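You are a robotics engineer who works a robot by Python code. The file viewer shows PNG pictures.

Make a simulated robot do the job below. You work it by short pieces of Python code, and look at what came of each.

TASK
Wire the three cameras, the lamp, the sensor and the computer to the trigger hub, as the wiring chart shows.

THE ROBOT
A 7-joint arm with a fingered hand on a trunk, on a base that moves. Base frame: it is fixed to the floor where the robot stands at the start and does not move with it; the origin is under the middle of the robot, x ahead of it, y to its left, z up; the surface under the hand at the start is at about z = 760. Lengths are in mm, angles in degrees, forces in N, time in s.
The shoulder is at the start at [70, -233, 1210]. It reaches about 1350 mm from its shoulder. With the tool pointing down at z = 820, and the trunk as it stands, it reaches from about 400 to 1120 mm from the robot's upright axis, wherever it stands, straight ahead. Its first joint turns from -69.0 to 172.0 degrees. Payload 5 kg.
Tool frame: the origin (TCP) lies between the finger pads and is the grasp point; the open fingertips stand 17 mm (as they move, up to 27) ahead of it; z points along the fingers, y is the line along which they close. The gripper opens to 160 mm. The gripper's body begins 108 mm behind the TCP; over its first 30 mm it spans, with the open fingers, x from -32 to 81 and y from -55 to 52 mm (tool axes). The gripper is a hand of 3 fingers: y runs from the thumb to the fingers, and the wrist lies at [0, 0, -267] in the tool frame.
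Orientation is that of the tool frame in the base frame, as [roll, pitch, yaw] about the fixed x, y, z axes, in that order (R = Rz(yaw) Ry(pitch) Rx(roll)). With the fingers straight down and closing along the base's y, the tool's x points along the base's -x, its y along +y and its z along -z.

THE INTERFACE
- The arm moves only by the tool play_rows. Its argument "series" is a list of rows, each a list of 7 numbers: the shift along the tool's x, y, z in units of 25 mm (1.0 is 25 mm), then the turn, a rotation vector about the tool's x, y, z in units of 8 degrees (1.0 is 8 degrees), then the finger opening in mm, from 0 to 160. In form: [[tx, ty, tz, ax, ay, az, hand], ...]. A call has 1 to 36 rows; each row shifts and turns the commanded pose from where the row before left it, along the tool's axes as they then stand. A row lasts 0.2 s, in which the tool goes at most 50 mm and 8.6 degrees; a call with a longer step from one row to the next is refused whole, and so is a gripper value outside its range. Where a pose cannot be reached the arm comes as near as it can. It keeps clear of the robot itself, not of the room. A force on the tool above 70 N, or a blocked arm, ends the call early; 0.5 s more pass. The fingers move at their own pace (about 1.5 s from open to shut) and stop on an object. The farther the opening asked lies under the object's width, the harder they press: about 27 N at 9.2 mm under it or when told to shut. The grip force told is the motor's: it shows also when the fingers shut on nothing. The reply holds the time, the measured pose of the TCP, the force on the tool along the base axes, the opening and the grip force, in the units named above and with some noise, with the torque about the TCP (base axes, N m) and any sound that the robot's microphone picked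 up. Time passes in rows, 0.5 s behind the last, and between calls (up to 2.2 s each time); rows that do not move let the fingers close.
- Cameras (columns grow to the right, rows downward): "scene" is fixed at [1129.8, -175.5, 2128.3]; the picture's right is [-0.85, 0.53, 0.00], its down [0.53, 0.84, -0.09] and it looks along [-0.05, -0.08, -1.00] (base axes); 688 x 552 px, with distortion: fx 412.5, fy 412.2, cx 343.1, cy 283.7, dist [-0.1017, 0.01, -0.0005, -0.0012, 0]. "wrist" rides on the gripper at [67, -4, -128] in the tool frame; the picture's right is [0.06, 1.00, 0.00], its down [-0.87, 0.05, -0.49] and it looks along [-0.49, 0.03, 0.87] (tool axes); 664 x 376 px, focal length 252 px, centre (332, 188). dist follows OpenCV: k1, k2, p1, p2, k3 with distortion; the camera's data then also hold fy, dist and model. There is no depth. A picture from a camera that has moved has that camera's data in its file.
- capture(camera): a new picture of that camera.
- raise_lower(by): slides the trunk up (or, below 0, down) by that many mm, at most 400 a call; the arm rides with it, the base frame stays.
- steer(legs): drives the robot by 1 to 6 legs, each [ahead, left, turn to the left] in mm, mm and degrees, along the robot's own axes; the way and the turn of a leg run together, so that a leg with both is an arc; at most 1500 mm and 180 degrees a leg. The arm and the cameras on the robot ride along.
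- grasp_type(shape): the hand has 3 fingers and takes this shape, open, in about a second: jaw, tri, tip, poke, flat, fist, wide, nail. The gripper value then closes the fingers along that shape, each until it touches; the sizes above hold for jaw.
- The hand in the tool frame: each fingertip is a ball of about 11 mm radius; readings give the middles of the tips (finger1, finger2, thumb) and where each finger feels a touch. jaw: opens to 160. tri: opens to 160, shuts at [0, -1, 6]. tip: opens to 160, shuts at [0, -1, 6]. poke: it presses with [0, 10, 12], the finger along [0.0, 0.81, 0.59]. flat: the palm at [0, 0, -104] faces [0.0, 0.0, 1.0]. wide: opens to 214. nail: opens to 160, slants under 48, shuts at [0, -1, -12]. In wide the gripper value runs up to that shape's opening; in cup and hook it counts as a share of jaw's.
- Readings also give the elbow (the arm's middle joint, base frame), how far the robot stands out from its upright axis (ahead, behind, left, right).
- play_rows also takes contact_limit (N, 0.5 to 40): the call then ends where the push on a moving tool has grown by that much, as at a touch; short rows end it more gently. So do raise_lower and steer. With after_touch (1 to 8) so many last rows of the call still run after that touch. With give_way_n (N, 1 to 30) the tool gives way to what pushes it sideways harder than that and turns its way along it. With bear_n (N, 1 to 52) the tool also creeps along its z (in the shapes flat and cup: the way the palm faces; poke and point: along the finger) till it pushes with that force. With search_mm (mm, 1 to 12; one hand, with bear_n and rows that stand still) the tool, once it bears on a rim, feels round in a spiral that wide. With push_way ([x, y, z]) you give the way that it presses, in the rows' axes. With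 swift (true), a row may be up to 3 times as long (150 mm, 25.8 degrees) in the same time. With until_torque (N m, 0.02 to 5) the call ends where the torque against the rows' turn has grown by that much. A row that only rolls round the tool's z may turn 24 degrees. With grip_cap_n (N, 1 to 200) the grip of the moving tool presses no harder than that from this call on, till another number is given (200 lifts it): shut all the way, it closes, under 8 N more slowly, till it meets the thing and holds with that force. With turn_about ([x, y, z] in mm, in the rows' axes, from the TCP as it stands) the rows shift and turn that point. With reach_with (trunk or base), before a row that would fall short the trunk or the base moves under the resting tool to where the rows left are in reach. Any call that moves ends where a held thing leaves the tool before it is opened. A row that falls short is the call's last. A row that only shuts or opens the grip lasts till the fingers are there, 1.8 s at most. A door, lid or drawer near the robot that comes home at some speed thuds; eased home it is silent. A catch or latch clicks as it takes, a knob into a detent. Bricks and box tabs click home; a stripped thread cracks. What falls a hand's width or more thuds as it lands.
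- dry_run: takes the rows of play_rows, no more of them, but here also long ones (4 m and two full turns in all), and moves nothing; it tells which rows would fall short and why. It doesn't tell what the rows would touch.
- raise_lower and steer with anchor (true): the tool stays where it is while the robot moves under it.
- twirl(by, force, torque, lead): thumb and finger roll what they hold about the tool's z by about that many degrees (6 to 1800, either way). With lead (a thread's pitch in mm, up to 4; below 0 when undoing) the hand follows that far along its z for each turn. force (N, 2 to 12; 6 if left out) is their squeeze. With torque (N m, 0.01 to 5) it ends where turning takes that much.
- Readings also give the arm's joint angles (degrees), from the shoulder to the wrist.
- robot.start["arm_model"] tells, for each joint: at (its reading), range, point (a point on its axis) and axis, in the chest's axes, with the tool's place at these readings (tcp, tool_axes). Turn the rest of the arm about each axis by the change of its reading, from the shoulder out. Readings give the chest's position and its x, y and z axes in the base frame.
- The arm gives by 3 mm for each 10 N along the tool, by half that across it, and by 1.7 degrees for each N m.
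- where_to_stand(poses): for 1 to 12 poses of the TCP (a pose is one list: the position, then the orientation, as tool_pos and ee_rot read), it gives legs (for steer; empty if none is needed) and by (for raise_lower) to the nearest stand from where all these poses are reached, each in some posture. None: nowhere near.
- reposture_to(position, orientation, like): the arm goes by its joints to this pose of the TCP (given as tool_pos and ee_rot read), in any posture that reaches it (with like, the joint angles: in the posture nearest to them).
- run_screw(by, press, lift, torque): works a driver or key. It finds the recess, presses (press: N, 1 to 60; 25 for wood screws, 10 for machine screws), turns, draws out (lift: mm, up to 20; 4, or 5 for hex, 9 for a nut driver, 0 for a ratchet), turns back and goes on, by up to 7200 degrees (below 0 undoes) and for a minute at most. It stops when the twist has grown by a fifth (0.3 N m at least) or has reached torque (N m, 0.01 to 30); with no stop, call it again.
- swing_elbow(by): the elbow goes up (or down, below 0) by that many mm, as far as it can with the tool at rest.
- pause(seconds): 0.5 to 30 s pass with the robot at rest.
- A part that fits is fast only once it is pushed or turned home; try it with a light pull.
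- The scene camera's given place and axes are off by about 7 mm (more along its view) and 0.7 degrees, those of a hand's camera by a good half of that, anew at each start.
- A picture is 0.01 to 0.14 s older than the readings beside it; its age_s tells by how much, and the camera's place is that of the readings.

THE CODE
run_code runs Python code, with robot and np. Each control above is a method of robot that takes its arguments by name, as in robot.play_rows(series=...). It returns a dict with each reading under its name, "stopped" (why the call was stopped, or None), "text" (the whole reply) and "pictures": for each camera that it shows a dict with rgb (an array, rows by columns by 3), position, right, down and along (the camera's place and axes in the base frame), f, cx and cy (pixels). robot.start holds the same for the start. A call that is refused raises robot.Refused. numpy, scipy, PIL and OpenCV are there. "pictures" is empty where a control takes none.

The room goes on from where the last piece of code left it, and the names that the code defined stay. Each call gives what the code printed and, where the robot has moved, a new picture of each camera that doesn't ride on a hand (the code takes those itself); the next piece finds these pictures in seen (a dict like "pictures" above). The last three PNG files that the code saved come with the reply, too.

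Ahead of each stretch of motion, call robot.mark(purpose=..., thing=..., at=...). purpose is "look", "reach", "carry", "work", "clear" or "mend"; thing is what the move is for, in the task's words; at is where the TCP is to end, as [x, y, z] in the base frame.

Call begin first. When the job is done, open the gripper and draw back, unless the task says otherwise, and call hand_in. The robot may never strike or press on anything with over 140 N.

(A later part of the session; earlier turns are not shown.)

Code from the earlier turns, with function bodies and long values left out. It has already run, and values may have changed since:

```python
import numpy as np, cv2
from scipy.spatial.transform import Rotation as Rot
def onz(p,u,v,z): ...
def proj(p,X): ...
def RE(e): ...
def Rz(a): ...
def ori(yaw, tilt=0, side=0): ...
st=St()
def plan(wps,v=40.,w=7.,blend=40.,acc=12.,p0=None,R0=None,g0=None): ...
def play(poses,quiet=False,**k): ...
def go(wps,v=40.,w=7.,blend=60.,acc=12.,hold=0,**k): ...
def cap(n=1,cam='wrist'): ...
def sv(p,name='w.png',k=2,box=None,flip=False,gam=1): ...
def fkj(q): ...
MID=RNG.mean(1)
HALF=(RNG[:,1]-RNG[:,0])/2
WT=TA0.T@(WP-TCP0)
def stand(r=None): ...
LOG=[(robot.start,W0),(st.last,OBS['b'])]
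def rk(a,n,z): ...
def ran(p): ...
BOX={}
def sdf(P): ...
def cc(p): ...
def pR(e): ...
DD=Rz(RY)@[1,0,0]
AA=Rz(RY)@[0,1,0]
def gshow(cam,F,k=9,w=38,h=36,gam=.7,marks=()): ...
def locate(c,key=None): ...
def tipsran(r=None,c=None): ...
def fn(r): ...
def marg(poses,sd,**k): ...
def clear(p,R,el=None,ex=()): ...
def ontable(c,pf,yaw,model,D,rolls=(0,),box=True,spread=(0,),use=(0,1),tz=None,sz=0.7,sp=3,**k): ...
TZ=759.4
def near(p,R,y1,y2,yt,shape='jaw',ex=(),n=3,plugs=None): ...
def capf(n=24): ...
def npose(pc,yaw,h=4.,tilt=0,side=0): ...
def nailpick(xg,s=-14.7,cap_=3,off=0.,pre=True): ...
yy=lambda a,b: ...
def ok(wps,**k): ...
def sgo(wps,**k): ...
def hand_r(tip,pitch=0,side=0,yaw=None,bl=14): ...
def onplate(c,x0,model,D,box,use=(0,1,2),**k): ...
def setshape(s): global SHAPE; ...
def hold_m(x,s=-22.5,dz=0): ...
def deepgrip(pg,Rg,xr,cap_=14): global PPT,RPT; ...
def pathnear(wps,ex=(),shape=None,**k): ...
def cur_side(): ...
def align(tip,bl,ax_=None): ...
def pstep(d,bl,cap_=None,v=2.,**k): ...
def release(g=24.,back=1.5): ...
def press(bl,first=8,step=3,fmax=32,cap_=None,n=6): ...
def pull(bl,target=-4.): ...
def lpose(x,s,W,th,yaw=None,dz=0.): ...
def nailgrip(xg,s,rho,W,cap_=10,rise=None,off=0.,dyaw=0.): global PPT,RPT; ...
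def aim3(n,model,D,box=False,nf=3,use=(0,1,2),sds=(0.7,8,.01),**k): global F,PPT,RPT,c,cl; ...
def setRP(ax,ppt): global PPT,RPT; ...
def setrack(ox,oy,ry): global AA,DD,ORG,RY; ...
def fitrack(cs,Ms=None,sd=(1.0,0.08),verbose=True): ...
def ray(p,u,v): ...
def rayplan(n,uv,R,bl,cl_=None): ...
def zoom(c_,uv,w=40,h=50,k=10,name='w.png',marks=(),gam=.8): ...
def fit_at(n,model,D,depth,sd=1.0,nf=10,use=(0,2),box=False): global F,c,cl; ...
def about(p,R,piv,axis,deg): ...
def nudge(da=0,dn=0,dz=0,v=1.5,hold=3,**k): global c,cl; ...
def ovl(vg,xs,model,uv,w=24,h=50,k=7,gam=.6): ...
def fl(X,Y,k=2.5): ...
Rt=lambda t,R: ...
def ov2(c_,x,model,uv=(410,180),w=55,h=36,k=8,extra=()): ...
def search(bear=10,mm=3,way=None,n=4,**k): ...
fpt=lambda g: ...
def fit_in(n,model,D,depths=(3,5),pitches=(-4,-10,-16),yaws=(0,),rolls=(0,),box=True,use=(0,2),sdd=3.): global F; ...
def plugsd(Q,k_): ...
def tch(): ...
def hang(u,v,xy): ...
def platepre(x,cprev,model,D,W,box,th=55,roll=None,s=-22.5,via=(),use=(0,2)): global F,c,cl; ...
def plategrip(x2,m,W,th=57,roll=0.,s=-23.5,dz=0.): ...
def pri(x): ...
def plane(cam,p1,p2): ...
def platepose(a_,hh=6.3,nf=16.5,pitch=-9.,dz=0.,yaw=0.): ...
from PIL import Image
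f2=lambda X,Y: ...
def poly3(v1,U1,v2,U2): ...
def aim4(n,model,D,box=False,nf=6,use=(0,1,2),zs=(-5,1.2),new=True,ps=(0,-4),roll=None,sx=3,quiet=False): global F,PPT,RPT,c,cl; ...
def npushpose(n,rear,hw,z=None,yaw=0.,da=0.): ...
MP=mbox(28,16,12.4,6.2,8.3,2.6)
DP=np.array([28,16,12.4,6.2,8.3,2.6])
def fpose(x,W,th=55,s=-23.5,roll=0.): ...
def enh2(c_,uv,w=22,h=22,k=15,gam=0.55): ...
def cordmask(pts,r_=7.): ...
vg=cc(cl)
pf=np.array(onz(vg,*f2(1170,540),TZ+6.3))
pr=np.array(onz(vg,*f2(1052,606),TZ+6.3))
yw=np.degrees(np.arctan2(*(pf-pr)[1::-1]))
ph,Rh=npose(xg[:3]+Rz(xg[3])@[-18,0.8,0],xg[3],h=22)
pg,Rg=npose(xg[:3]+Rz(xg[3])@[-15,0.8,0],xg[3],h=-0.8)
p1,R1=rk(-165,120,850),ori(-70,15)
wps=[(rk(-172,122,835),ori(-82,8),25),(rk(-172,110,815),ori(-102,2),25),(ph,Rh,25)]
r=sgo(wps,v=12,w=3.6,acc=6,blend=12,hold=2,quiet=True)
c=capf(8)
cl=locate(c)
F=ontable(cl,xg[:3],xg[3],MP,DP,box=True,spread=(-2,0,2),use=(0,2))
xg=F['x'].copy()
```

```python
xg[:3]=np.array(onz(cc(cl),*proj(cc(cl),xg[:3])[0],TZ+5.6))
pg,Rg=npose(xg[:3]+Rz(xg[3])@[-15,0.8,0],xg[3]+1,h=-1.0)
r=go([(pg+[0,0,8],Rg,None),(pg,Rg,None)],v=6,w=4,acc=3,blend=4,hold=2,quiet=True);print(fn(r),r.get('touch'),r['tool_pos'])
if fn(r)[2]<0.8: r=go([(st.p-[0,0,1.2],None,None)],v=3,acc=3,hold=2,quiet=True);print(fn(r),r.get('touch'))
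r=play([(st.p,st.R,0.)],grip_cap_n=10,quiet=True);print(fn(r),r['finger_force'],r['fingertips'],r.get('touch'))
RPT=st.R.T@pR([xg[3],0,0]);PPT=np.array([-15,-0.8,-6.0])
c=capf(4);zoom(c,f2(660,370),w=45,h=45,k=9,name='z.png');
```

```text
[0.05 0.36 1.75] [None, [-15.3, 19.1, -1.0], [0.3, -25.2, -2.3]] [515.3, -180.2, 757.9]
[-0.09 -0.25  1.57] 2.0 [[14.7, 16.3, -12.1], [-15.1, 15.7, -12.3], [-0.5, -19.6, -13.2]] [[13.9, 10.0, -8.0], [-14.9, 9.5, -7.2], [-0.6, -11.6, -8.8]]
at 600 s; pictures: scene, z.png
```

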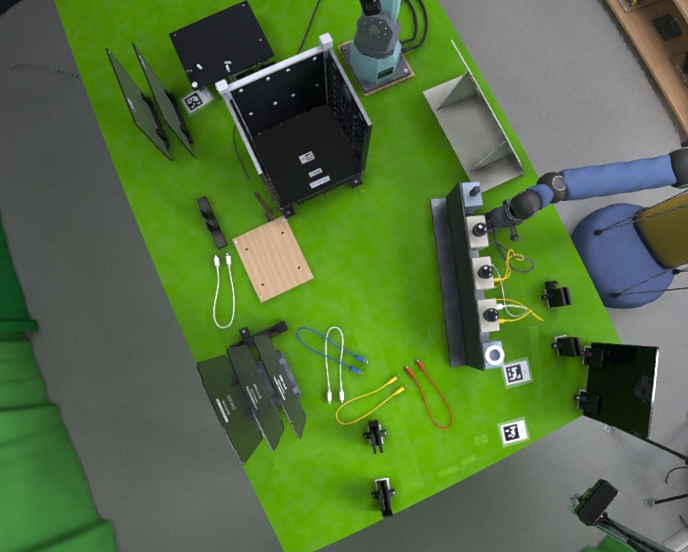

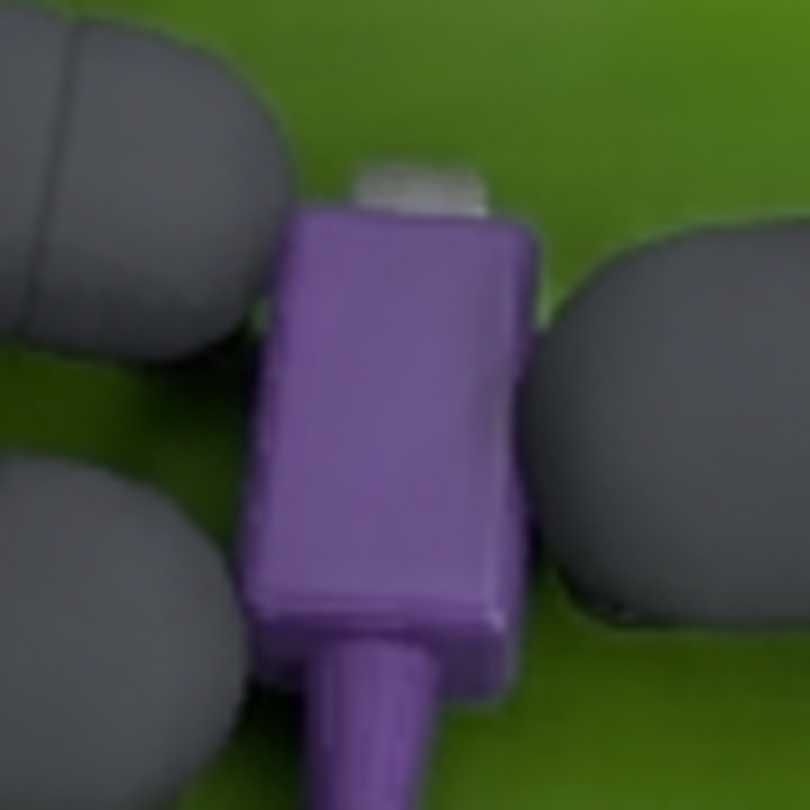

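```python
pp,Rp=platepose(-198,6.2,16.5,-9.)
robot.mark(purpose='carry',thing='purple lead plug: rest its nose on the foot plate for a new grip',at=pp.round().tolist())
p=st.p.copy();r=play([(p,st.R,0.)]*4+[(p+[0,0,z],st.R,0.) for z in (2,5,9)],grip_cap_n=10,quiet=True);print(fn(r),r['finger_force'],r['fingertips'],r.get('touch'))
assert r['finger_force']>6 and all(r['touch'])
wps=[(rk(-186,92,782),ori(-100),None),(rk(-196,62,786),ori(-50,5),None),(pp+[0,0,7]-DD*2,Rp,None)]
print(pathnear(wps,v=14,w=7,blend=12),marg([(pp,Rp)],stand()))
r=sgo(wps,v=14,w=7,acc=5,blend=12,hold=2,quiet=True);print(fn(r),r['finger_force'],r['fingertips'],r.get('touch'))
aim4('OUT',MP,DP,box=True,zs=(-5.5,1.5),use=(0,2));print(ran(F['x'][:3]))
```

```text
[-0.18  0.36 -0.8 ] 9.4 [[14.5, 15.3, -11.9], [-15.1, 15.1, -11.4], [-0.4, -17.7, -13.8]] [[13.3, 6.5, -12.8], [-14.5, 7.5, -13.3], [-0.6, -8.5, -13.4]]
[('H_SENS', (2.5, 'f21.5')), ('hub', (7.3, 'f22.0')), ('plate', (9.8, 'f20.0')), ('table', (14.2, 'th0.0'))] [np.float64(37.470110802624504)]
15 clear (8, 'rack') | every row is in reach
[ 0.03 -0.85  0.08] 10.0 [[14.5, 15.3, -11.9], [-15.1, 15.1, -11.4], [-0.4, -17.7, -13.8]] [[12.6, 8.3, -13.3], [-15.5, 6.9, -12.7], [0.6, -9.0, -13.6]]
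sc 68 ypr [ -1.24 -10.4   -3.34] sd [0.21 0.14 0.28 0.24 0.53 0.67] PPT [-14.91  -1.26  -9.32] [-1.   -0.04 -0.02]
tip minus socket (a,n,z) [  40.96   13.62 -115.75]
[-199.14   19.72  789.62]
at 605 s; pictures: scene, w.png, f.png
```

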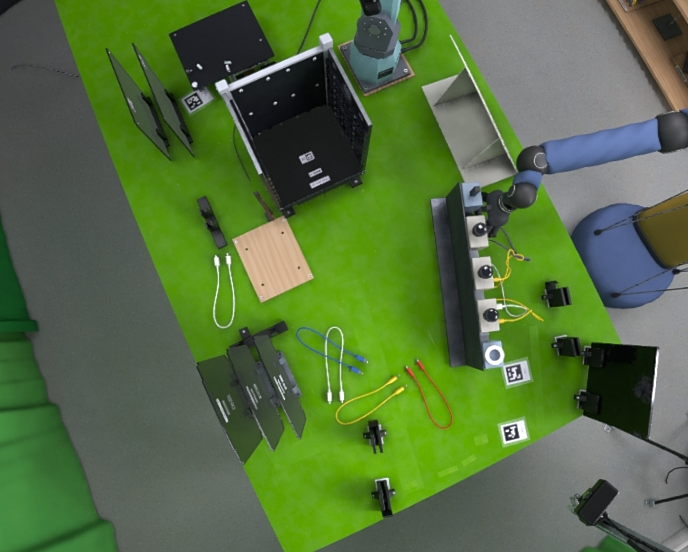

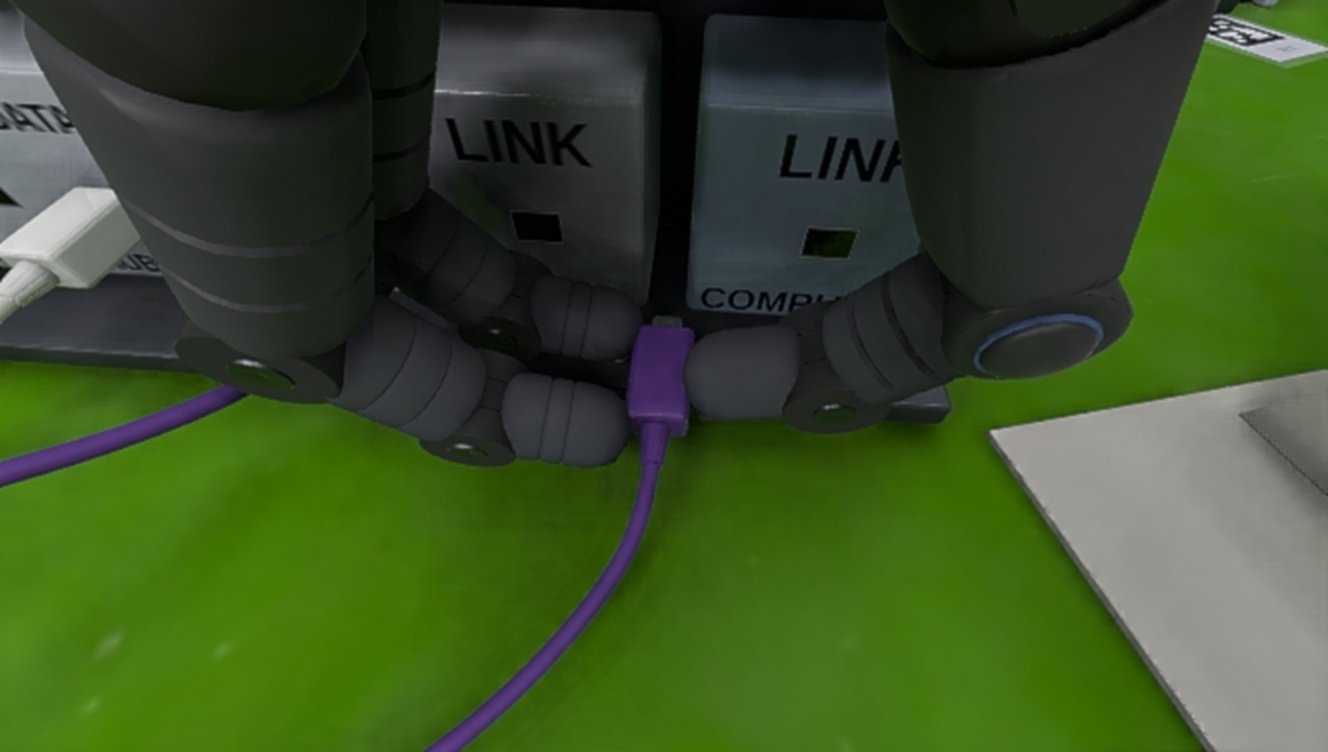

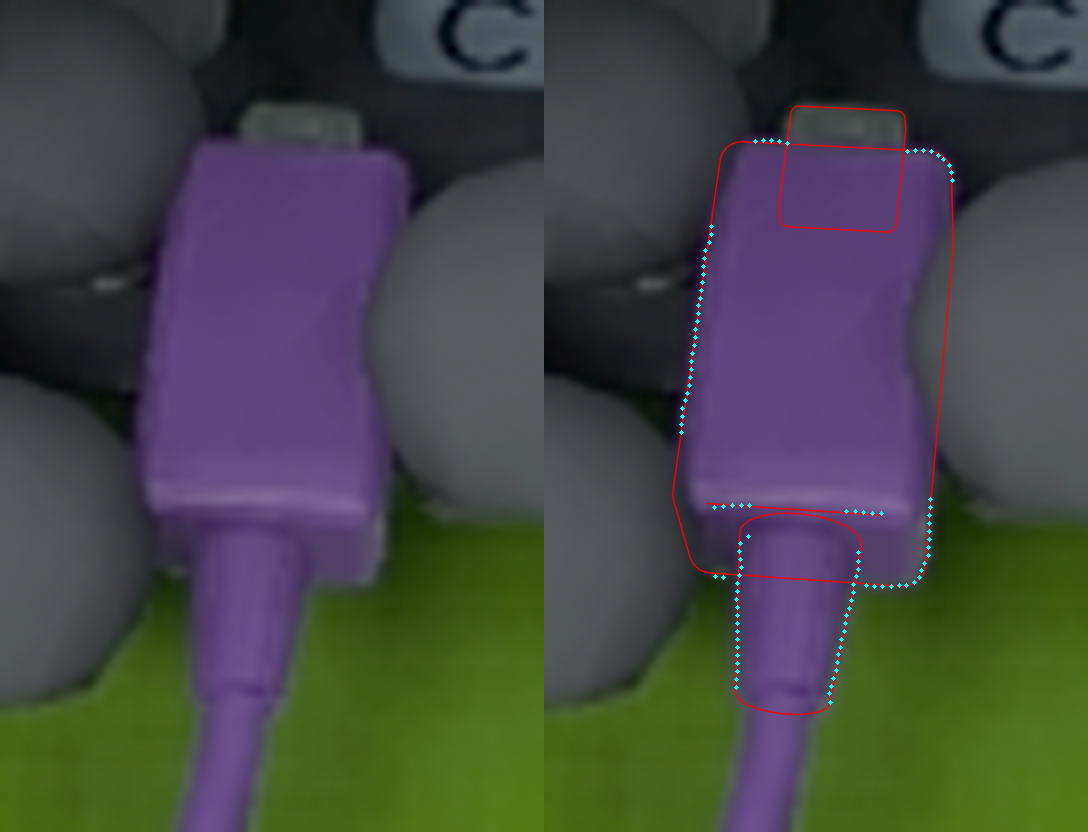

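```python
SC=cap(4,'scene');s0=robot.start['pictures']['scene']
def crop(p,b=(390,10,688,230),k=4.5): return np.array(Image.fromarray(p['rgb'][b[1]:b[3],b[0]:b[2]]).resize((int((b[2]-b[0])*k),int((b[3]-b[1])*k)),Image.LANCZOS))
Image.fromarray(crop(SC)).save('a.png');Image.fromarray(crop(s0)).save('b.png')
r=st.last;print(r['elbow'],r['joint angles'],st.p+st.R@WT,BOX['chart'],BOX['chartbase'],clear(st.p,st.R,r['elbow']))
print([(a['time_s'],a['elbow']) for a,b in LOG[-8:]])
```

```text
[46.3, -122.9, 1096.4] [29.2, 22.4, 7.4, 57.9, -58.8, -73.7, -22.2] [ 520.01 -207.21 1041.33] (array([ 359., -488.,  893.]), array([  3., 215., 155.]), array([[ 0.86,  0.11,  0.5 ],
       [-0.1 ,  0.99, -0.06],
       [-0.5 ,  0.  ,  0.87]])) (array([ 400., -500.,  800.]), array([ 90., 205.,  40.]), array([[ 0.99,  0.11,  0.  ],
       [-0.11,  0.99, -0.  ],
       [-0.  ,  0.  ,  1.  ]])) (9, 'rack')
[(568.4, [8.0, -10.7, 1036.8]), (572.8, [77.8, -9.7, 1077.4]), (574.8, [79.5, -12.6, 1082.1]), (576.1, [79.5, -12.6, 1082.1]), (580.7, [-72.2, -257.0, 1124.3]), (582.6, [-82.2, -259.7, 1129.6]), (597.5, [24.6, -3.6, 1048.9]), (605.0, [46.3, -122.9, 1096.4])]
at 605 s; pictures: a.png, b.png
```

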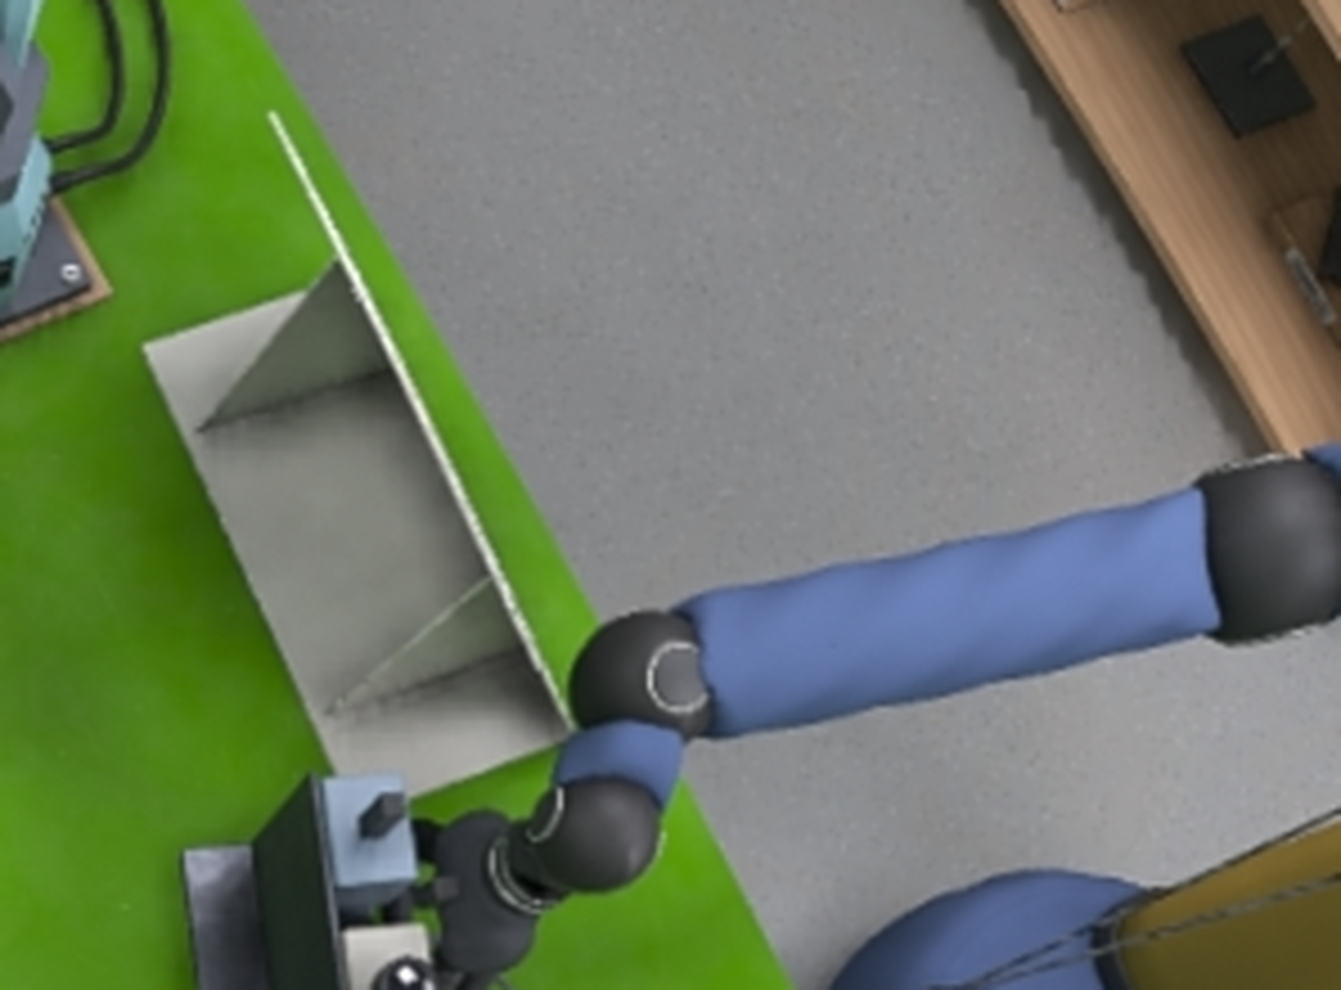

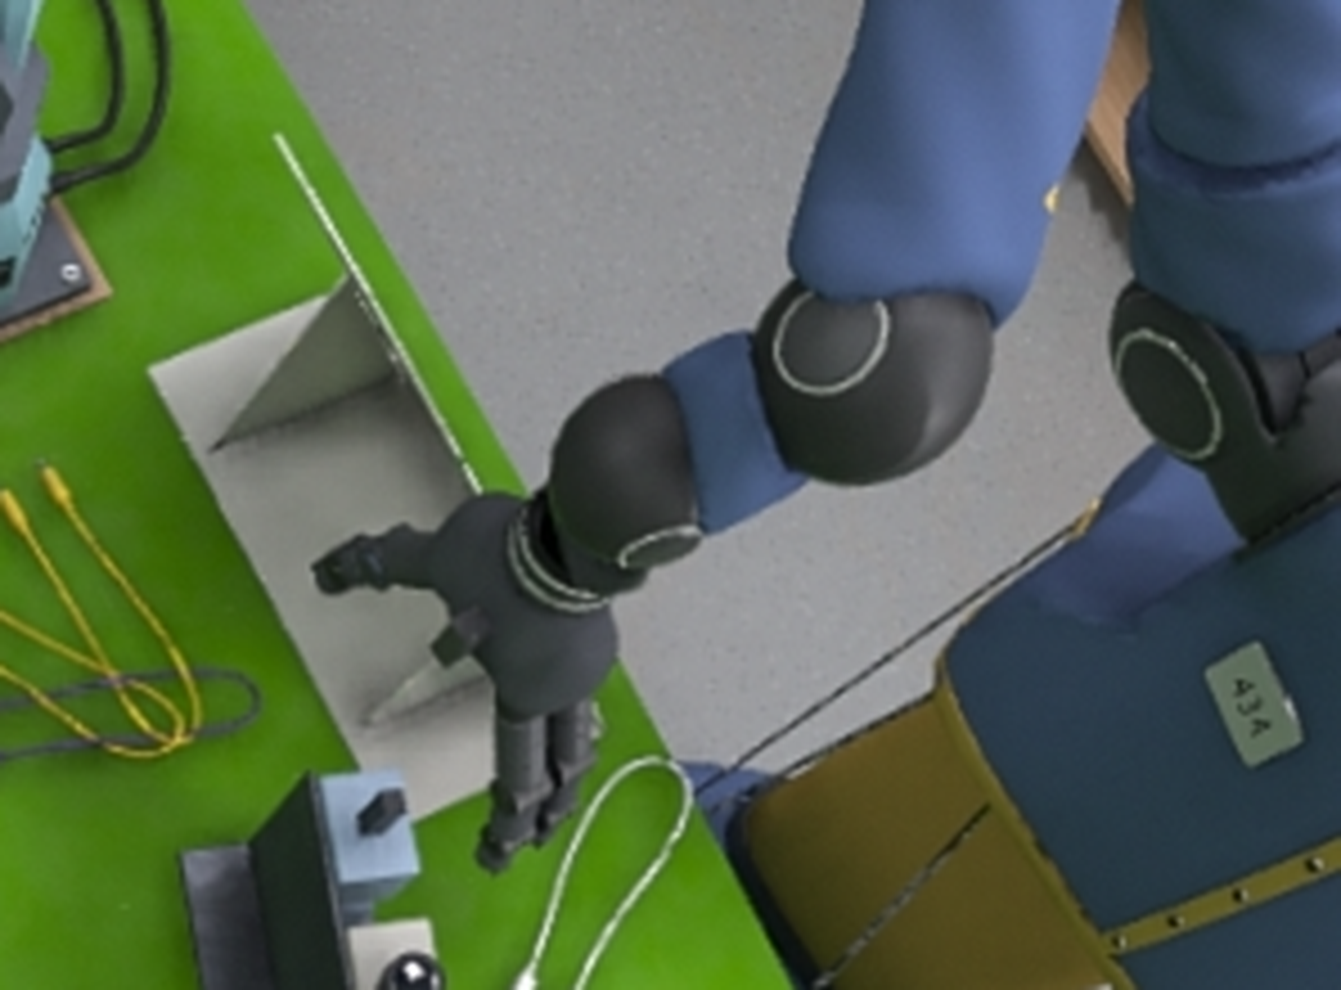

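```python
print(robot.start['arm_model'])
px=lambda X,Y:(390+X/4.5-.5,10+Y/4.5-.5)
for nm,a,b,z in (('base far',(149,372),(144,347),762),('gusset far',(213,448),(200,430),762),('gusset near',(363,726),(328,713),762),('top far',(277,135),(273,115),1028)):
    A_,B_=np.array(onz(SC,*px(*a),z)),np.array(onz(SC,*px(*b),z));print(nm,A_.round(),(B_-A_).round(1))
print(onz(SC,*px(570,732),762),onz(SC,*px(640,672),1040),onz(SC,*px(600,835),1040))
```

```text
{'at': [-19.41, 144.48, 29.06, 120.78, -57.31, 40.13, 67.01], 'range': [[-66.0, 170.0], [-23.0, 147.0], [-147.0, 147.0], [2.0, 144.0], [-84.0, 84.0], [-115.0, 115.0], [-172.0, 172.0]], 'point': [[66.3, -140.3, 1.3], [66.3, -228.2, 1.7], [111.4, -325.6, 131.6], [251.5, -537.8, 433.7], [554.3, -279.4, 282.5], [610.6, -303.7, 210.9], [610.9, -304.1, 155.9]], 'axis': [[0.0, -1.0, 0.0041], [-0.9442, 0.0014, 0.3295], [0.2682, -0.5778, 0.7709], [-0.2913, 0.7141, 0.6366], [0.7003, -0.2942, 0.6504], [0.3912, 0.9203, -0.0049], [0.0053, -0.0076, -1.0]], 'slides': [False, False, False, False, False, False, False], 'tcp': [612.0, -305.7, -55.8], 'tool_axes': [[-1.0, 0.0006, -0.0053], [0.0006, 1.0, -0.0076], [0.0053, -0.0076, -1.0]]}
base far [ 456. -714.  762.] [ -8.9 -20.2   0. ]
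gusset far [ 449. -634.  762.] [  0.2 -18.1  -0. ]
gusset near [ 479. -382.  762.] [ 17.7 -22.9  -0. ]
top far [ 415. -709. 1028.] [ -6.5 -13.8   0. ]
[ 339.03 -293.03  762.  ] [ 437.33 -277.84 1040.  ] [ 522.06 -205.15 1040.  ]
at 605 s; pictures: none, as the robot has not moved
```

```python
A0=np.array([[456,-714],[449,-634],[479,-382]]);B0=A0+np.array([[-8.9,-20.2],[0.2,-18.1],[17.7,-22.9]])
a_,b_=A0-A0.mean(0),B0-B0.mean(0);th_=np.degrees(np.arctan2((a_[:,0]*b_[:,1]-a_[:,1]*b_[:,0]).sum(),(a_*b_).sum()));print(th_,B0.mean(0)-A0.mean(0))
CH0={k:BOX[k] for k in('chart','chartbase')}
for k,(c_,h_,R_) in CH0.items():
    BOX[k]=(np.r_[B0.mean(0),0]+Rz(th_)@(c_-np.r_[A0.mean(0),0]),h_,Rz(th_)@R_)
def armpts(q,sd):
    p,R,pts,J=fkj(np.array(q,float));cR=Rz(sd[2]);o=np.array([sd[0],sd[1],sd[3]])
    pts=pts@cR.T+o;pw=cR@p+o;return pts,pw
def armclear(q,sd,fix=None):
    pts,pw=armpts(q,sd)
    if fix is not None: pts=pts+(np.array(fix)-pw)
    t=np.linspace(0,1,12)[:,None];P_=np.vstack([pts[3]*(1-t)+pts[4]*t,pts[4]*(1-t[::3])+pts[5]*t[::3],pts[5]]);r_=np.r_[np.linspace(58,48,12),np.full(5,46)]
    o={n:(d-r_).min() for n,d in sdf(P_).items()};n=min(o,key=o.get);return round(float(o[n])),n
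for r_,c_ in LOG[-4:]:
    pts,pw=armpts(r_['joint angles'],stand(r_));print(r_['time_s'],r_['joint angles'],(pw-r_['tool_pos']).round(),pts[3].round(),r_['elbow'],pts[4].round(),armclear(r_['joint angles'],stand(r_),r_['tool_pos']))
r=robot.dry_run(series=[[0,0,-1,0,0,0,0.]]);print(r.keys(),r['text'])
c_,h_,R_=BOX['chart'];print([ (c_+R_@(h_*[0,sy,sz])).round() for sy in(1,-1) for sz in(1,-1)])
im=crop(SC).copy()
for k in('chart','chartbase'):
    c_,h_,R_=BOX[k]
    for sx in(1,-1):
      for sy in(1,-1):
        for sz in(1,-1):
            u=proj(SC,c_+R_@(h_*[sx,sy,sz]))[0];cv2.drawMarker(im,(int((u[0]+.5-390)*4.5),int((u[1]+.5-10)*4.5)),(255,0,0) if k=='chart' else (0,0,255),0,14,2)
Image.fromarray(im).save('a.png')
```

```text
-4.489088576373869 [  3.  -20.4]
580.7 [18.9, 41.6, -44.8, 85.3, 16.5, -50.5, -0.2] [-8. -2. 11.] [ -79. -257. 1131.] [-72.2, -257.0, 1124.3] [285. -86. 991.] (146, 'holder1')
582.6 [17.9, 42.1, -45.6, 83.7, 20.1, -42.8, 0.4] [-8.  0. 13.] [ -86. -260. 1131.] [-82.2, -259.7, 1129.6] [273. -97. 971.] (155, 'holder1')
597.5 [25.0, 8.7, 22.1, 68.4, -24.3, -94.6, 24.4] [-7.  0. 10.] [  21.   -4. 1048.] [24.6, -3.6, 1048.9] [ 411. -175. 1047.] (84, 'chart')
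605.0 [29.2, 22.4, 7.4, 57.9, -58.8, -73.7, -22.2] [-7.  1. 11.] [  41. -123. 1101.] [46.3, -122.9, 1096.4] [ 442. -262. 1074.] (15, 'chart')
dict_keys(['stopped', 'text', 'every row is in reach', 'fingertips at the last pose, as now bent (base frame)', 'pictures']) every row is in reach
fingertips at the last pose, as now bent (base frame): [[547.0, -202.0, 813.0], [574.0, -216.0, 818.0], [546.0, -239.0, 818.0]]
[array([ 486., -304., 1027.]), array([ 334., -275.,  759.]), array([ 404., -726., 1027.]), array([ 252., -697.,  759.])]
at 605 s; pictures: scene, a.png
```

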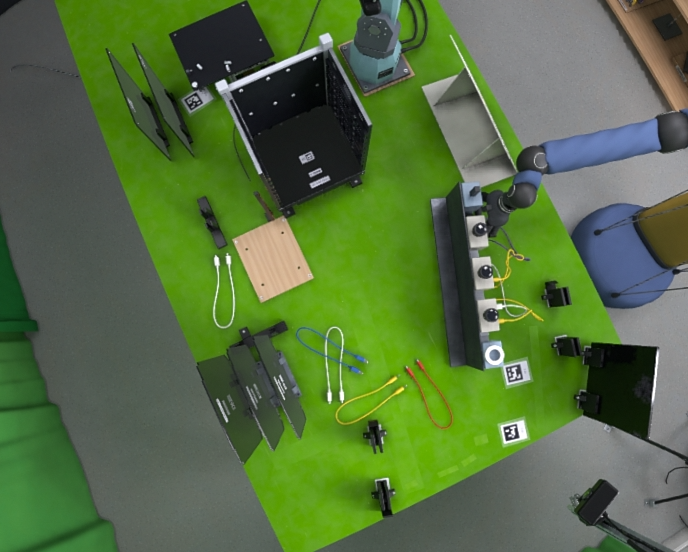

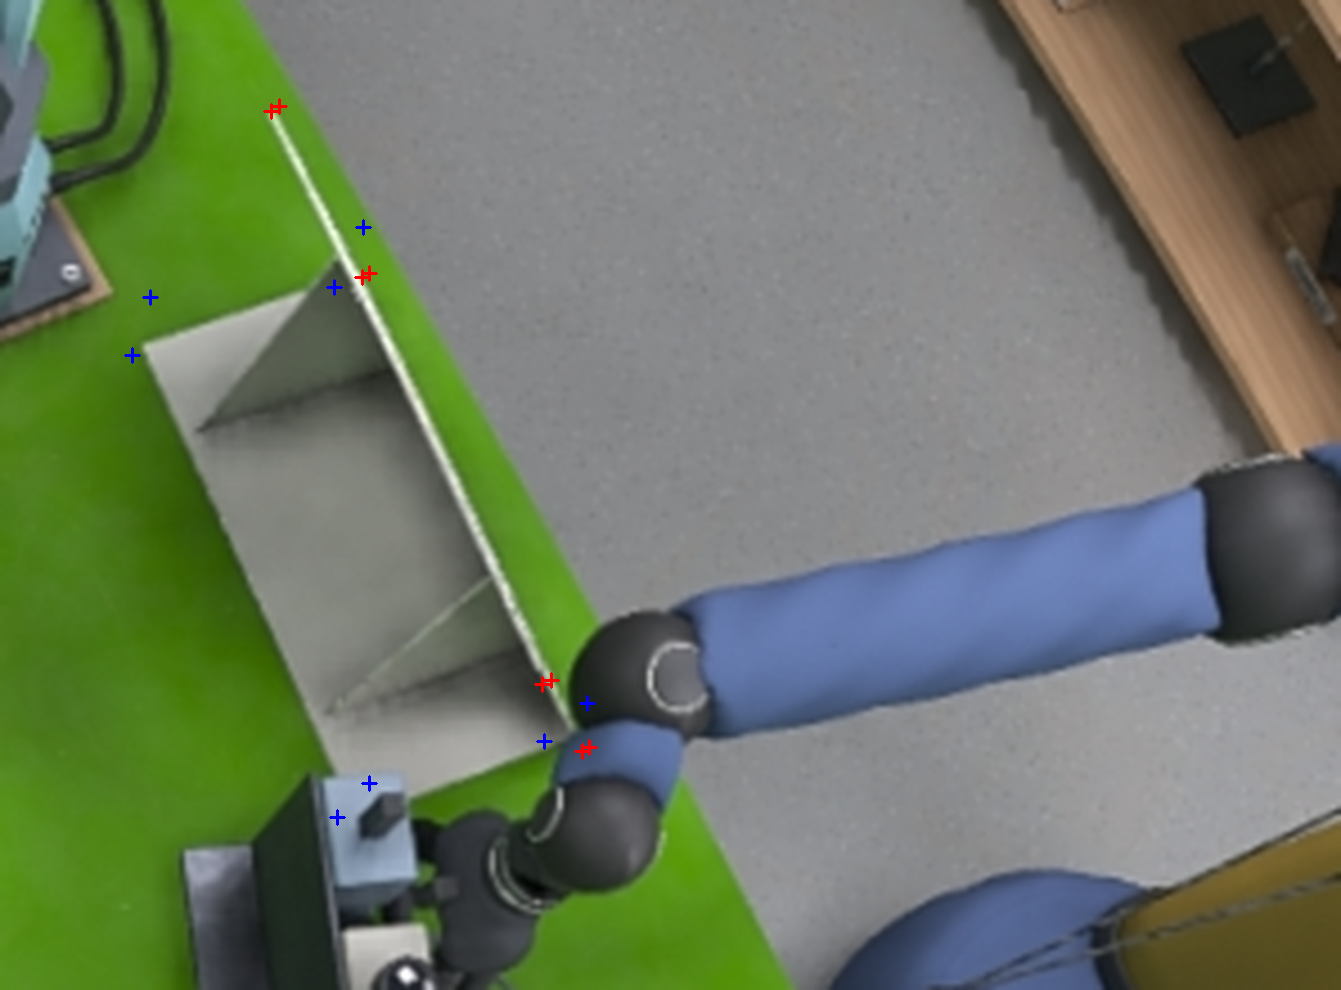

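```python
def follow(q,poses,sd,k0=0.,Wj=None):
    q=np.array(q,float);cR=Rz(sd[2]);o=np.array([sd[0],sd[1],sd[3]]);out=[]
    p0,R0,_,_=fkj(q);Wj=np.ones(7) if Wj is None else Wj
    off=None
    for p,R in poses:
        if off is None: off=cR@p0+o-p
        pc=cR.T@(p+off-o);Rc=cR.T@R
        for it in range(6):
            p1,R1,pts,J=fkj(q);e=np.r_[pc-p1,Rot.from_matrix(Rc@R1.T).as_rotvec()*300]
            Jw=J*Wj;Jp=Jw.T@np.linalg.inv(Jw@Jw.T+1e-3*np.eye(6));dq=Wj*(Jp@e)
            if it==0 and k0:
                u=(q-MID)/HALF;g_=-k0*u**3*HALF/100/Wj;dq+=Wj*(g_-Jp@(Jw@g_))
            q=q+dq
        out.append(q.copy())
    return out
def seg(ra,rb,n=15,via=()):
    return [(p,R) for p,R,g in [(np.array(ra['tool_pos']),RE(ra['ee_rot']),0)]+plan(list(via)+[(np.array(rb['tool_pos']),RE(rb['ee_rot']),0)],v=14,w=7,p0=ra['tool_pos'],R0=RE(ra['ee_rot']),g0=0)]
L_=[a for a,b in LOG if a['time_s']>495]
for ra,rb in zip(L_[:-1],L_[1:]):
    if np.abs(np.array(ra['joint angles'])-rb['joint angles']).max()<8: continue
    ps=seg(ra,rb);print(ra['time_s'],rb['time_s'],rb['joint angles'])
    for k0 in (0,3,10): print('    ',k0,follow(ra['joint angles'],ps,stand(ra),k0)[-1].round())
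```

```text
498.2 501.9 [14.5, -6.3, 12.2, 80.1, 11.5, -40.3, -59.8]
     0 [ 18. -15.  24.  80.  11. -39. -73.]
     3 [ 15.  -9.  16.  80.  11. -41. -64.]
     10 [ 13.   1.   3.  80.  12. -43. -48.]
502.9 526.4 [24.9, 5.5, 10.2, 70.5, 4.2, -95.9, -76.4]
     0 [ 25.   6.  11.  70.   3. -96. -76.]
     3 [ 25.   5.  12.  70.  -1. -96. -73.]
     10 [ 25.   5.  14.  70.  -9. -96. -66.]
526.4 529.9 [26.8, 5.7, 9.7, 64.7, 15.1, -91.4, -74.6]
     0 [ 27.   6.  10.  65.  10. -92. -70.]
     3 [ 27.   6.  10.  65.   9. -92. -69.]
     10 [ 27.   6.  11.  65.   7. -92. -68.]
532.7 536.4 [37.4, 4.8, 4.3, 63.6, 6.4, -101.9, -79.3]
     0 [  38.    5.    4.   63.    8. -102.  -81.]
     3 [  38.    5.    5.   63.    5. -102.  -79.]
     10 [  38.    4.    7.   63.   -1. -102.  -74.]
536.4 568.4 [22.7, 10.4, 5.7, 83.0, 23.3, -108.4, -61.6]
     0 [  23.   10.    7.   83.   21. -109.  -61.]
     3 [  23.   10.    8.   83.   19. -109.  -59.]
     10 [  23.    9.    9.   83.   14. -108.  -56.]
568.4 572.8 [30.8, 11.4, -5.1, 63.3, 36.6, -114.1, 1.5]
     0 [  33.   13.  -11.   60.   49. -116.   -8.]
     3 [  32.   13.   -9.   61.   46. -116.   -6.]
     10 [  31.   12.   -7.   62.   40. -115.   -1.]
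576.1 580.7 [18.9, 41.6, -44.8, 85.3, 16.5, -50.5, -0.2]
     0 [ 12.  34. -30.  85.  17. -48. -15.]
     3 [ 13.  35. -31.  85.  17. -49. -13.]
     10 [ 14.  36. -34.  85.  17. -49. -11.]
582.6 597.5 [25.0, 8.7, 22.1, 68.4, -24.3, -94.6, 24.4]
     0 [ 25.   9.  23.  68. -26. -95.  25.]
     3 [ 25.   9.  23.  68. -26. -95.  25.]
     10 [ 25.   9.  23.  68. -26. -95.  25.]
597.5 605.0 [29.2, 22.4, 7.4, 57.9, -58.8, -73.7, -22.2]
     0 [ 30.  22.   8.  57. -59. -74. -23.]
     3 [ 29.  22.   9.  57. -58. -74. -24.]
     10 [ 29.  22.   9.  57. -58. -75. -25.]
at 605 s; pictures: none, as the robot has not moved
```

```python
ra=[a for a,b in LOG if abs(a['time_s']-597.5)<.3][-1]
ps=[(np.array(ra['tool_pos']),RE(ra['ee_rot']))]+[(p,R) for p,R,g in plan([(pg,Rg,0),(pg+[0,0,9],Rg,0)]+wps,v=14,w=7,acc=5,blend=12,p0=ra['tool_pos'],R0=RE(ra['ee_rot']),g0=0)]
CH1={k:BOX[k] for k in CH0};BOX.update(CH0)
for (p,R),q in zip(ps,follow(ra['joint angles'],ps,stand())): print(ran(p).round(),q[4].round(),armclear(q,stand(),p),(armpts(q,stand())[0][4]).round(),end=' | ')
BOX.update(CH1)
def apath(wps,**k):
    ps=[(st.p,st.R)]+[(p,R) for p,R,g in plan(wps,**{a:b for a,b in k.items() if a in('v','w','blend','acc')})];sd=stand()
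    qs=follow(st.last['joint angles'],ps,sd);cs=[armclear(q,sd,p) for (p,R),q in zip(ps,qs)]
    return min(cs),round(float(min((HALF-np.abs(q-MID)).min() for q in qs))),qs[-1].round()
def sgo(wps,amin=20,**k):
    if not ok(wps,**{a:b for a,b in k.items() if a in('v','w','blend','acc')}): raise RuntimeError('out of reach')
    a=apath(wps,**k);print('arm',a)
    if a[0][0]<amin: raise RuntimeError('arm too near '+str(a))
    return go(wps,**k)
```

```text
[-173.   94.  779.] -24.0 (61, 'chart') [ 413. -177. 1047.] | [-174.   93.  775.] -24.0 (60, 'chart') [ 413. -177. 1043.] | [-175.   92.  765.] -24.0 (58, 'chart') [ 414. -178. 1036.] | [-175.   91.  763.] -23.0 (58, 'chart') [ 415. -178. 1035.] | [-179.   92.  772.] -26.0 (53, 'chart') [ 414. -184. 1041.] | [-183.   92.  778.] -29.0 (48, 'chart') [ 412. -192. 1046.] | [-186.   90.  782.] -33.0 (43, 'chart') [ 412. -199. 1050.] | [-188.   87.  783.] -36.0 (39, 'chart') [ 414. -204. 1051.] | [-189.   83.  783.] -38.0 (34, 'chart') [ 416. -209. 1053.] | [-190.   79.  784.] -41.0 (29, 'chart') [ 419. -214. 1054.] | [-192.   75.  784.] -44.0 (24, 'chart') [ 421. -220. 1056.] | [-193.   71.  785.] -47.0 (18, 'chart') [ 423. -225. 1058.] | [-194.   67.  785.] -50.0 (13, 'chart') [ 426. -231. 1060.] | [-196.   63.  786.] -52.0 (8, 'chart') [ 428. -237. 1062.] | [-196.   56.  785.] -55.0 (3, 'chart') [ 432. -243. 1064.] | [-197.   49.  783.] -56.0 (-3, 'chart') [ 435. -250. 1066.] | [-197.   41.  781.] -57.0 (-7, 'chart') [ 439. -257. 1069.] | [-197.   35.  780.] -58.0 (-9, 'chart') [ 441. -261. 1070.] | [-197.   32.  779.] -58.0 (-9, 'chart') [ 442. -263. 1071.] |
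at 605 s; pictures: none, as the robot has not moved
```

```python
q0=np.array(st.last['joint angles']);sd=stand();p0_,R0_=armpts(q0,sd)[1],None
def selfmotion(q0,sgn,n=40,step=3.):
    q=q0.copy();p0,R0,_,_=fkj(q);out=[];prev=None
    for i in range(n):
        J=fkj(q)[3];nv=np.linalg.svd(J)[2][-1];nv=nv*np.sign(nv[4])*sgn if prev is None else nv*np.sign(nv@prev);prev=nv;q=q+nv*step
        for it in range(3):
            p1,R1,pts,J=fkj(q);q=q+np.linalg.pinv(J)@np.r_[p0-p1,Rot.from_matrix(R0@R1.T).as_rotvec()*300]
        if (HALF-np.abs(q-MID)).min()<0:break
        out.append(q.copy())
    return out
for sgn in (1,-1):
    for q in selfmotion(q0,sgn)[::3]:
        pts,pw=armpts(q,sd);print(sgn,q.round(),'elbow',pts[3].round(),'ball',pts[4].round(),armclear(q,sd,st.p))
```

```text
1 [ 29.  22.   9.  58. -57. -75. -24.] elbow [  40. -117. 1098.] ball [ 440. -260. 1072.] (16, 'chart')
1 [ 28.  20.  12.  60. -53. -77. -30.] elbow [  36. -102. 1089.] ball [ 434. -253. 1067.] (22, 'chart')
1 [ 28.  18.  14.  61. -48. -79. -37.] elbow [  33.  -88. 1081.] ball [ 429. -245. 1062.] (29, 'chart')
1 [ 27.  17.  16.  62. -42. -81. -43.] elbow [  30.  -75. 1074.] ball [ 424. -236. 1058.] (35, 'chart')
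1 [ 26.  15.  17.  63. -36. -82. -50.] elbow [  28.  -64. 1069.] ball [ 421. -227. 1055.] (42, 'chart')
1 [ 26.  14.  18.  64. -30. -83. -56.] elbow [  26.  -54. 1064.] ball [ 419. -217. 1052.] (48, 'chart')
1 [ 26.  13.  18.  65. -24. -83. -62.] elbow [  25.  -45. 1060.] ball [ 419. -207. 1050.] (52, 'chart')
1 [ 26.  12.  18.  65. -18. -84. -68.] elbow [  24.  -36. 1058.] ball [ 419. -197. 1049.] (56, 'chart')
1 [ 26.  12.  18.  66. -11. -84. -75.] elbow [  25.  -29. 1056.] ball [ 420. -187. 1048.] (58, 'chart')
1 [ 26.  11.  18.  66.  -5. -84. -81.] elbow [  26.  -22. 1055.] ball [ 423. -177. 1047.] (59, 'chart')
1 [ 26.  10.  18.  66.   2. -84. -87.] elbow [  28.  -15. 1054.] ball [ 426. -167. 1047.] (59, 'chart')
1 [ 26.   9.  18.  66.   8. -84. -93.] elbow [  32.   -9. 1055.] ball [ 430. -158. 1047.] (59, 'chart')
1 [ 27.   9.  18.  66.  15. -84. -99.] elbow [  36.   -3. 1056.] ball [ 436. -149. 1047.] (59, 'chart')
1 [  27.    8.   18.   65.   21.  -84. -106.] elbow [  41.    3. 1058.] ball [ 442. -141. 1048.] (59, 'chart')
-1 [ 29.  23.   6.  58. -60. -73. -20.] elbow [  42. -128. 1105.] ball [ 444. -264. 1076.] (14, 'chart')
-1 [ 30.  25.   2.  57. -63. -69. -15.] elbow [  45. -145. 1116.] ball [ 451. -268. 1083.] (12, 'chart')
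-1 [ 31.  28.  -3.  56. -66. -65.  -9.] elbow [  48. -162. 1129.] ball [ 458. -271. 1091.] (14, 'chart')
-1 [ 33.  30.  -9.  55. -67. -61.  -4.] elbow [  51. -178. 1143.] ball [ 465. -271. 1098.] (18, 'chart')
-1 [ 34.  32. -15.  55. -68. -57.  -0.] elbow [  55. -194. 1157.] ball [ 471. -270. 1105.] (24, 'chart')
-1 [ 36.  34. -21.  55. -68. -52.   4.] elbow [  59. -208. 1172.] ball [ 476. -268. 1112.] (30, 'chart')
-1 [ 37.  36. -27.  55. -68. -48.   8.] elbow [  64. -221. 1187.] ball [ 481. -265. 1118.] (35, 'chart')
-1 [ 39.  38. -34.  55. -68. -43.  11.] elbow [  69. -233. 1203.] ball [ 486. -260. 1124.] (41, 'chart')
-1 [ 42.  40. -40.  55. -67. -39.  14.] elbow [  74. -243. 1219.] ball [ 490. -256. 1129.] (45, 'chart')
-1 [ 44.  41. -47.  56. -66. -35.  18.] elbow [  80. -252. 1236.] ball [ 493. -250. 1133.] (49, 'chart')
-1 [ 47.  42. -54.  56. -65. -31.  21.] elbow [  87. -260. 1253.] ball [ 496. -245. 1136.] (52, 'chart')
-1 [ 49.  43. -61.  56. -63. -27.  24.] elbow [  94. -266. 1269.] ball [ 498. -239. 1139.] (55, 'chart')
-1 [ 52.  44. -67.  57. -62. -23.  27.] elbow [ 101. -271. 1286.] ball [ 500. -234. 1142.] (56, 'chart')
-1 [ 55.  45. -74.  58. -60. -20.  30.] elbow [ 109. -274. 1303.] ball [ 501. -228. 1144.] (58, 'chart')
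at 605 s; pictures: none, as the robot has not moved
```

```python
robot.mark(purpose='mend',thing='take the wrist away from the wiring chart stand',at=st.p.round().tolist())
r=robot.swing_elbow(by=-35);st.last=r;print(r['stopped'],r['joint angles'],r['elbow'],r['tool_pos'],r.get('touch'),armclear(r['joint angles'],stand(),r['tool_pos']))
aim4('OUT',MP,DP,box=True,zs=(-8,1.5),use=(0,2));print(ran(F['x'][:3]),tipsran(c=cl))
SC=cap(3,'scene');Image.fromarray(crop(SC,k=3.5)).save('a.png')
```

```text
None [26.6, 16.0, 16.6, 62.7, -38.8, -81.5, -47.0] [32.9, -70.2, 1066.1] [559.1, -225.7, 779.1] [[12.3, 7.2, -13.0], [-14.9, 6.3, -12.8], [-0.5, -8.3, -13.9]] (40, 'chart')
sc 73 ypr [ -1.44 -11.49  -3.1 ] sd [0.22 0.15 0.28 0.23 0.64 0.64] PPT [-15.04  -1.32  -9.38] [-1.   -0.04 -0.04]
tip minus socket (a,n,z) [  40.25   13.62 -115.76]
[-199.83   19.69  789.49] [[-183.25   50.44  788.99]
 [-183.42   20.24  791.45]
 [-217.87   34.23  791.52]]
at 606 s; pictures: scene, w.png, f.png, a.png
```

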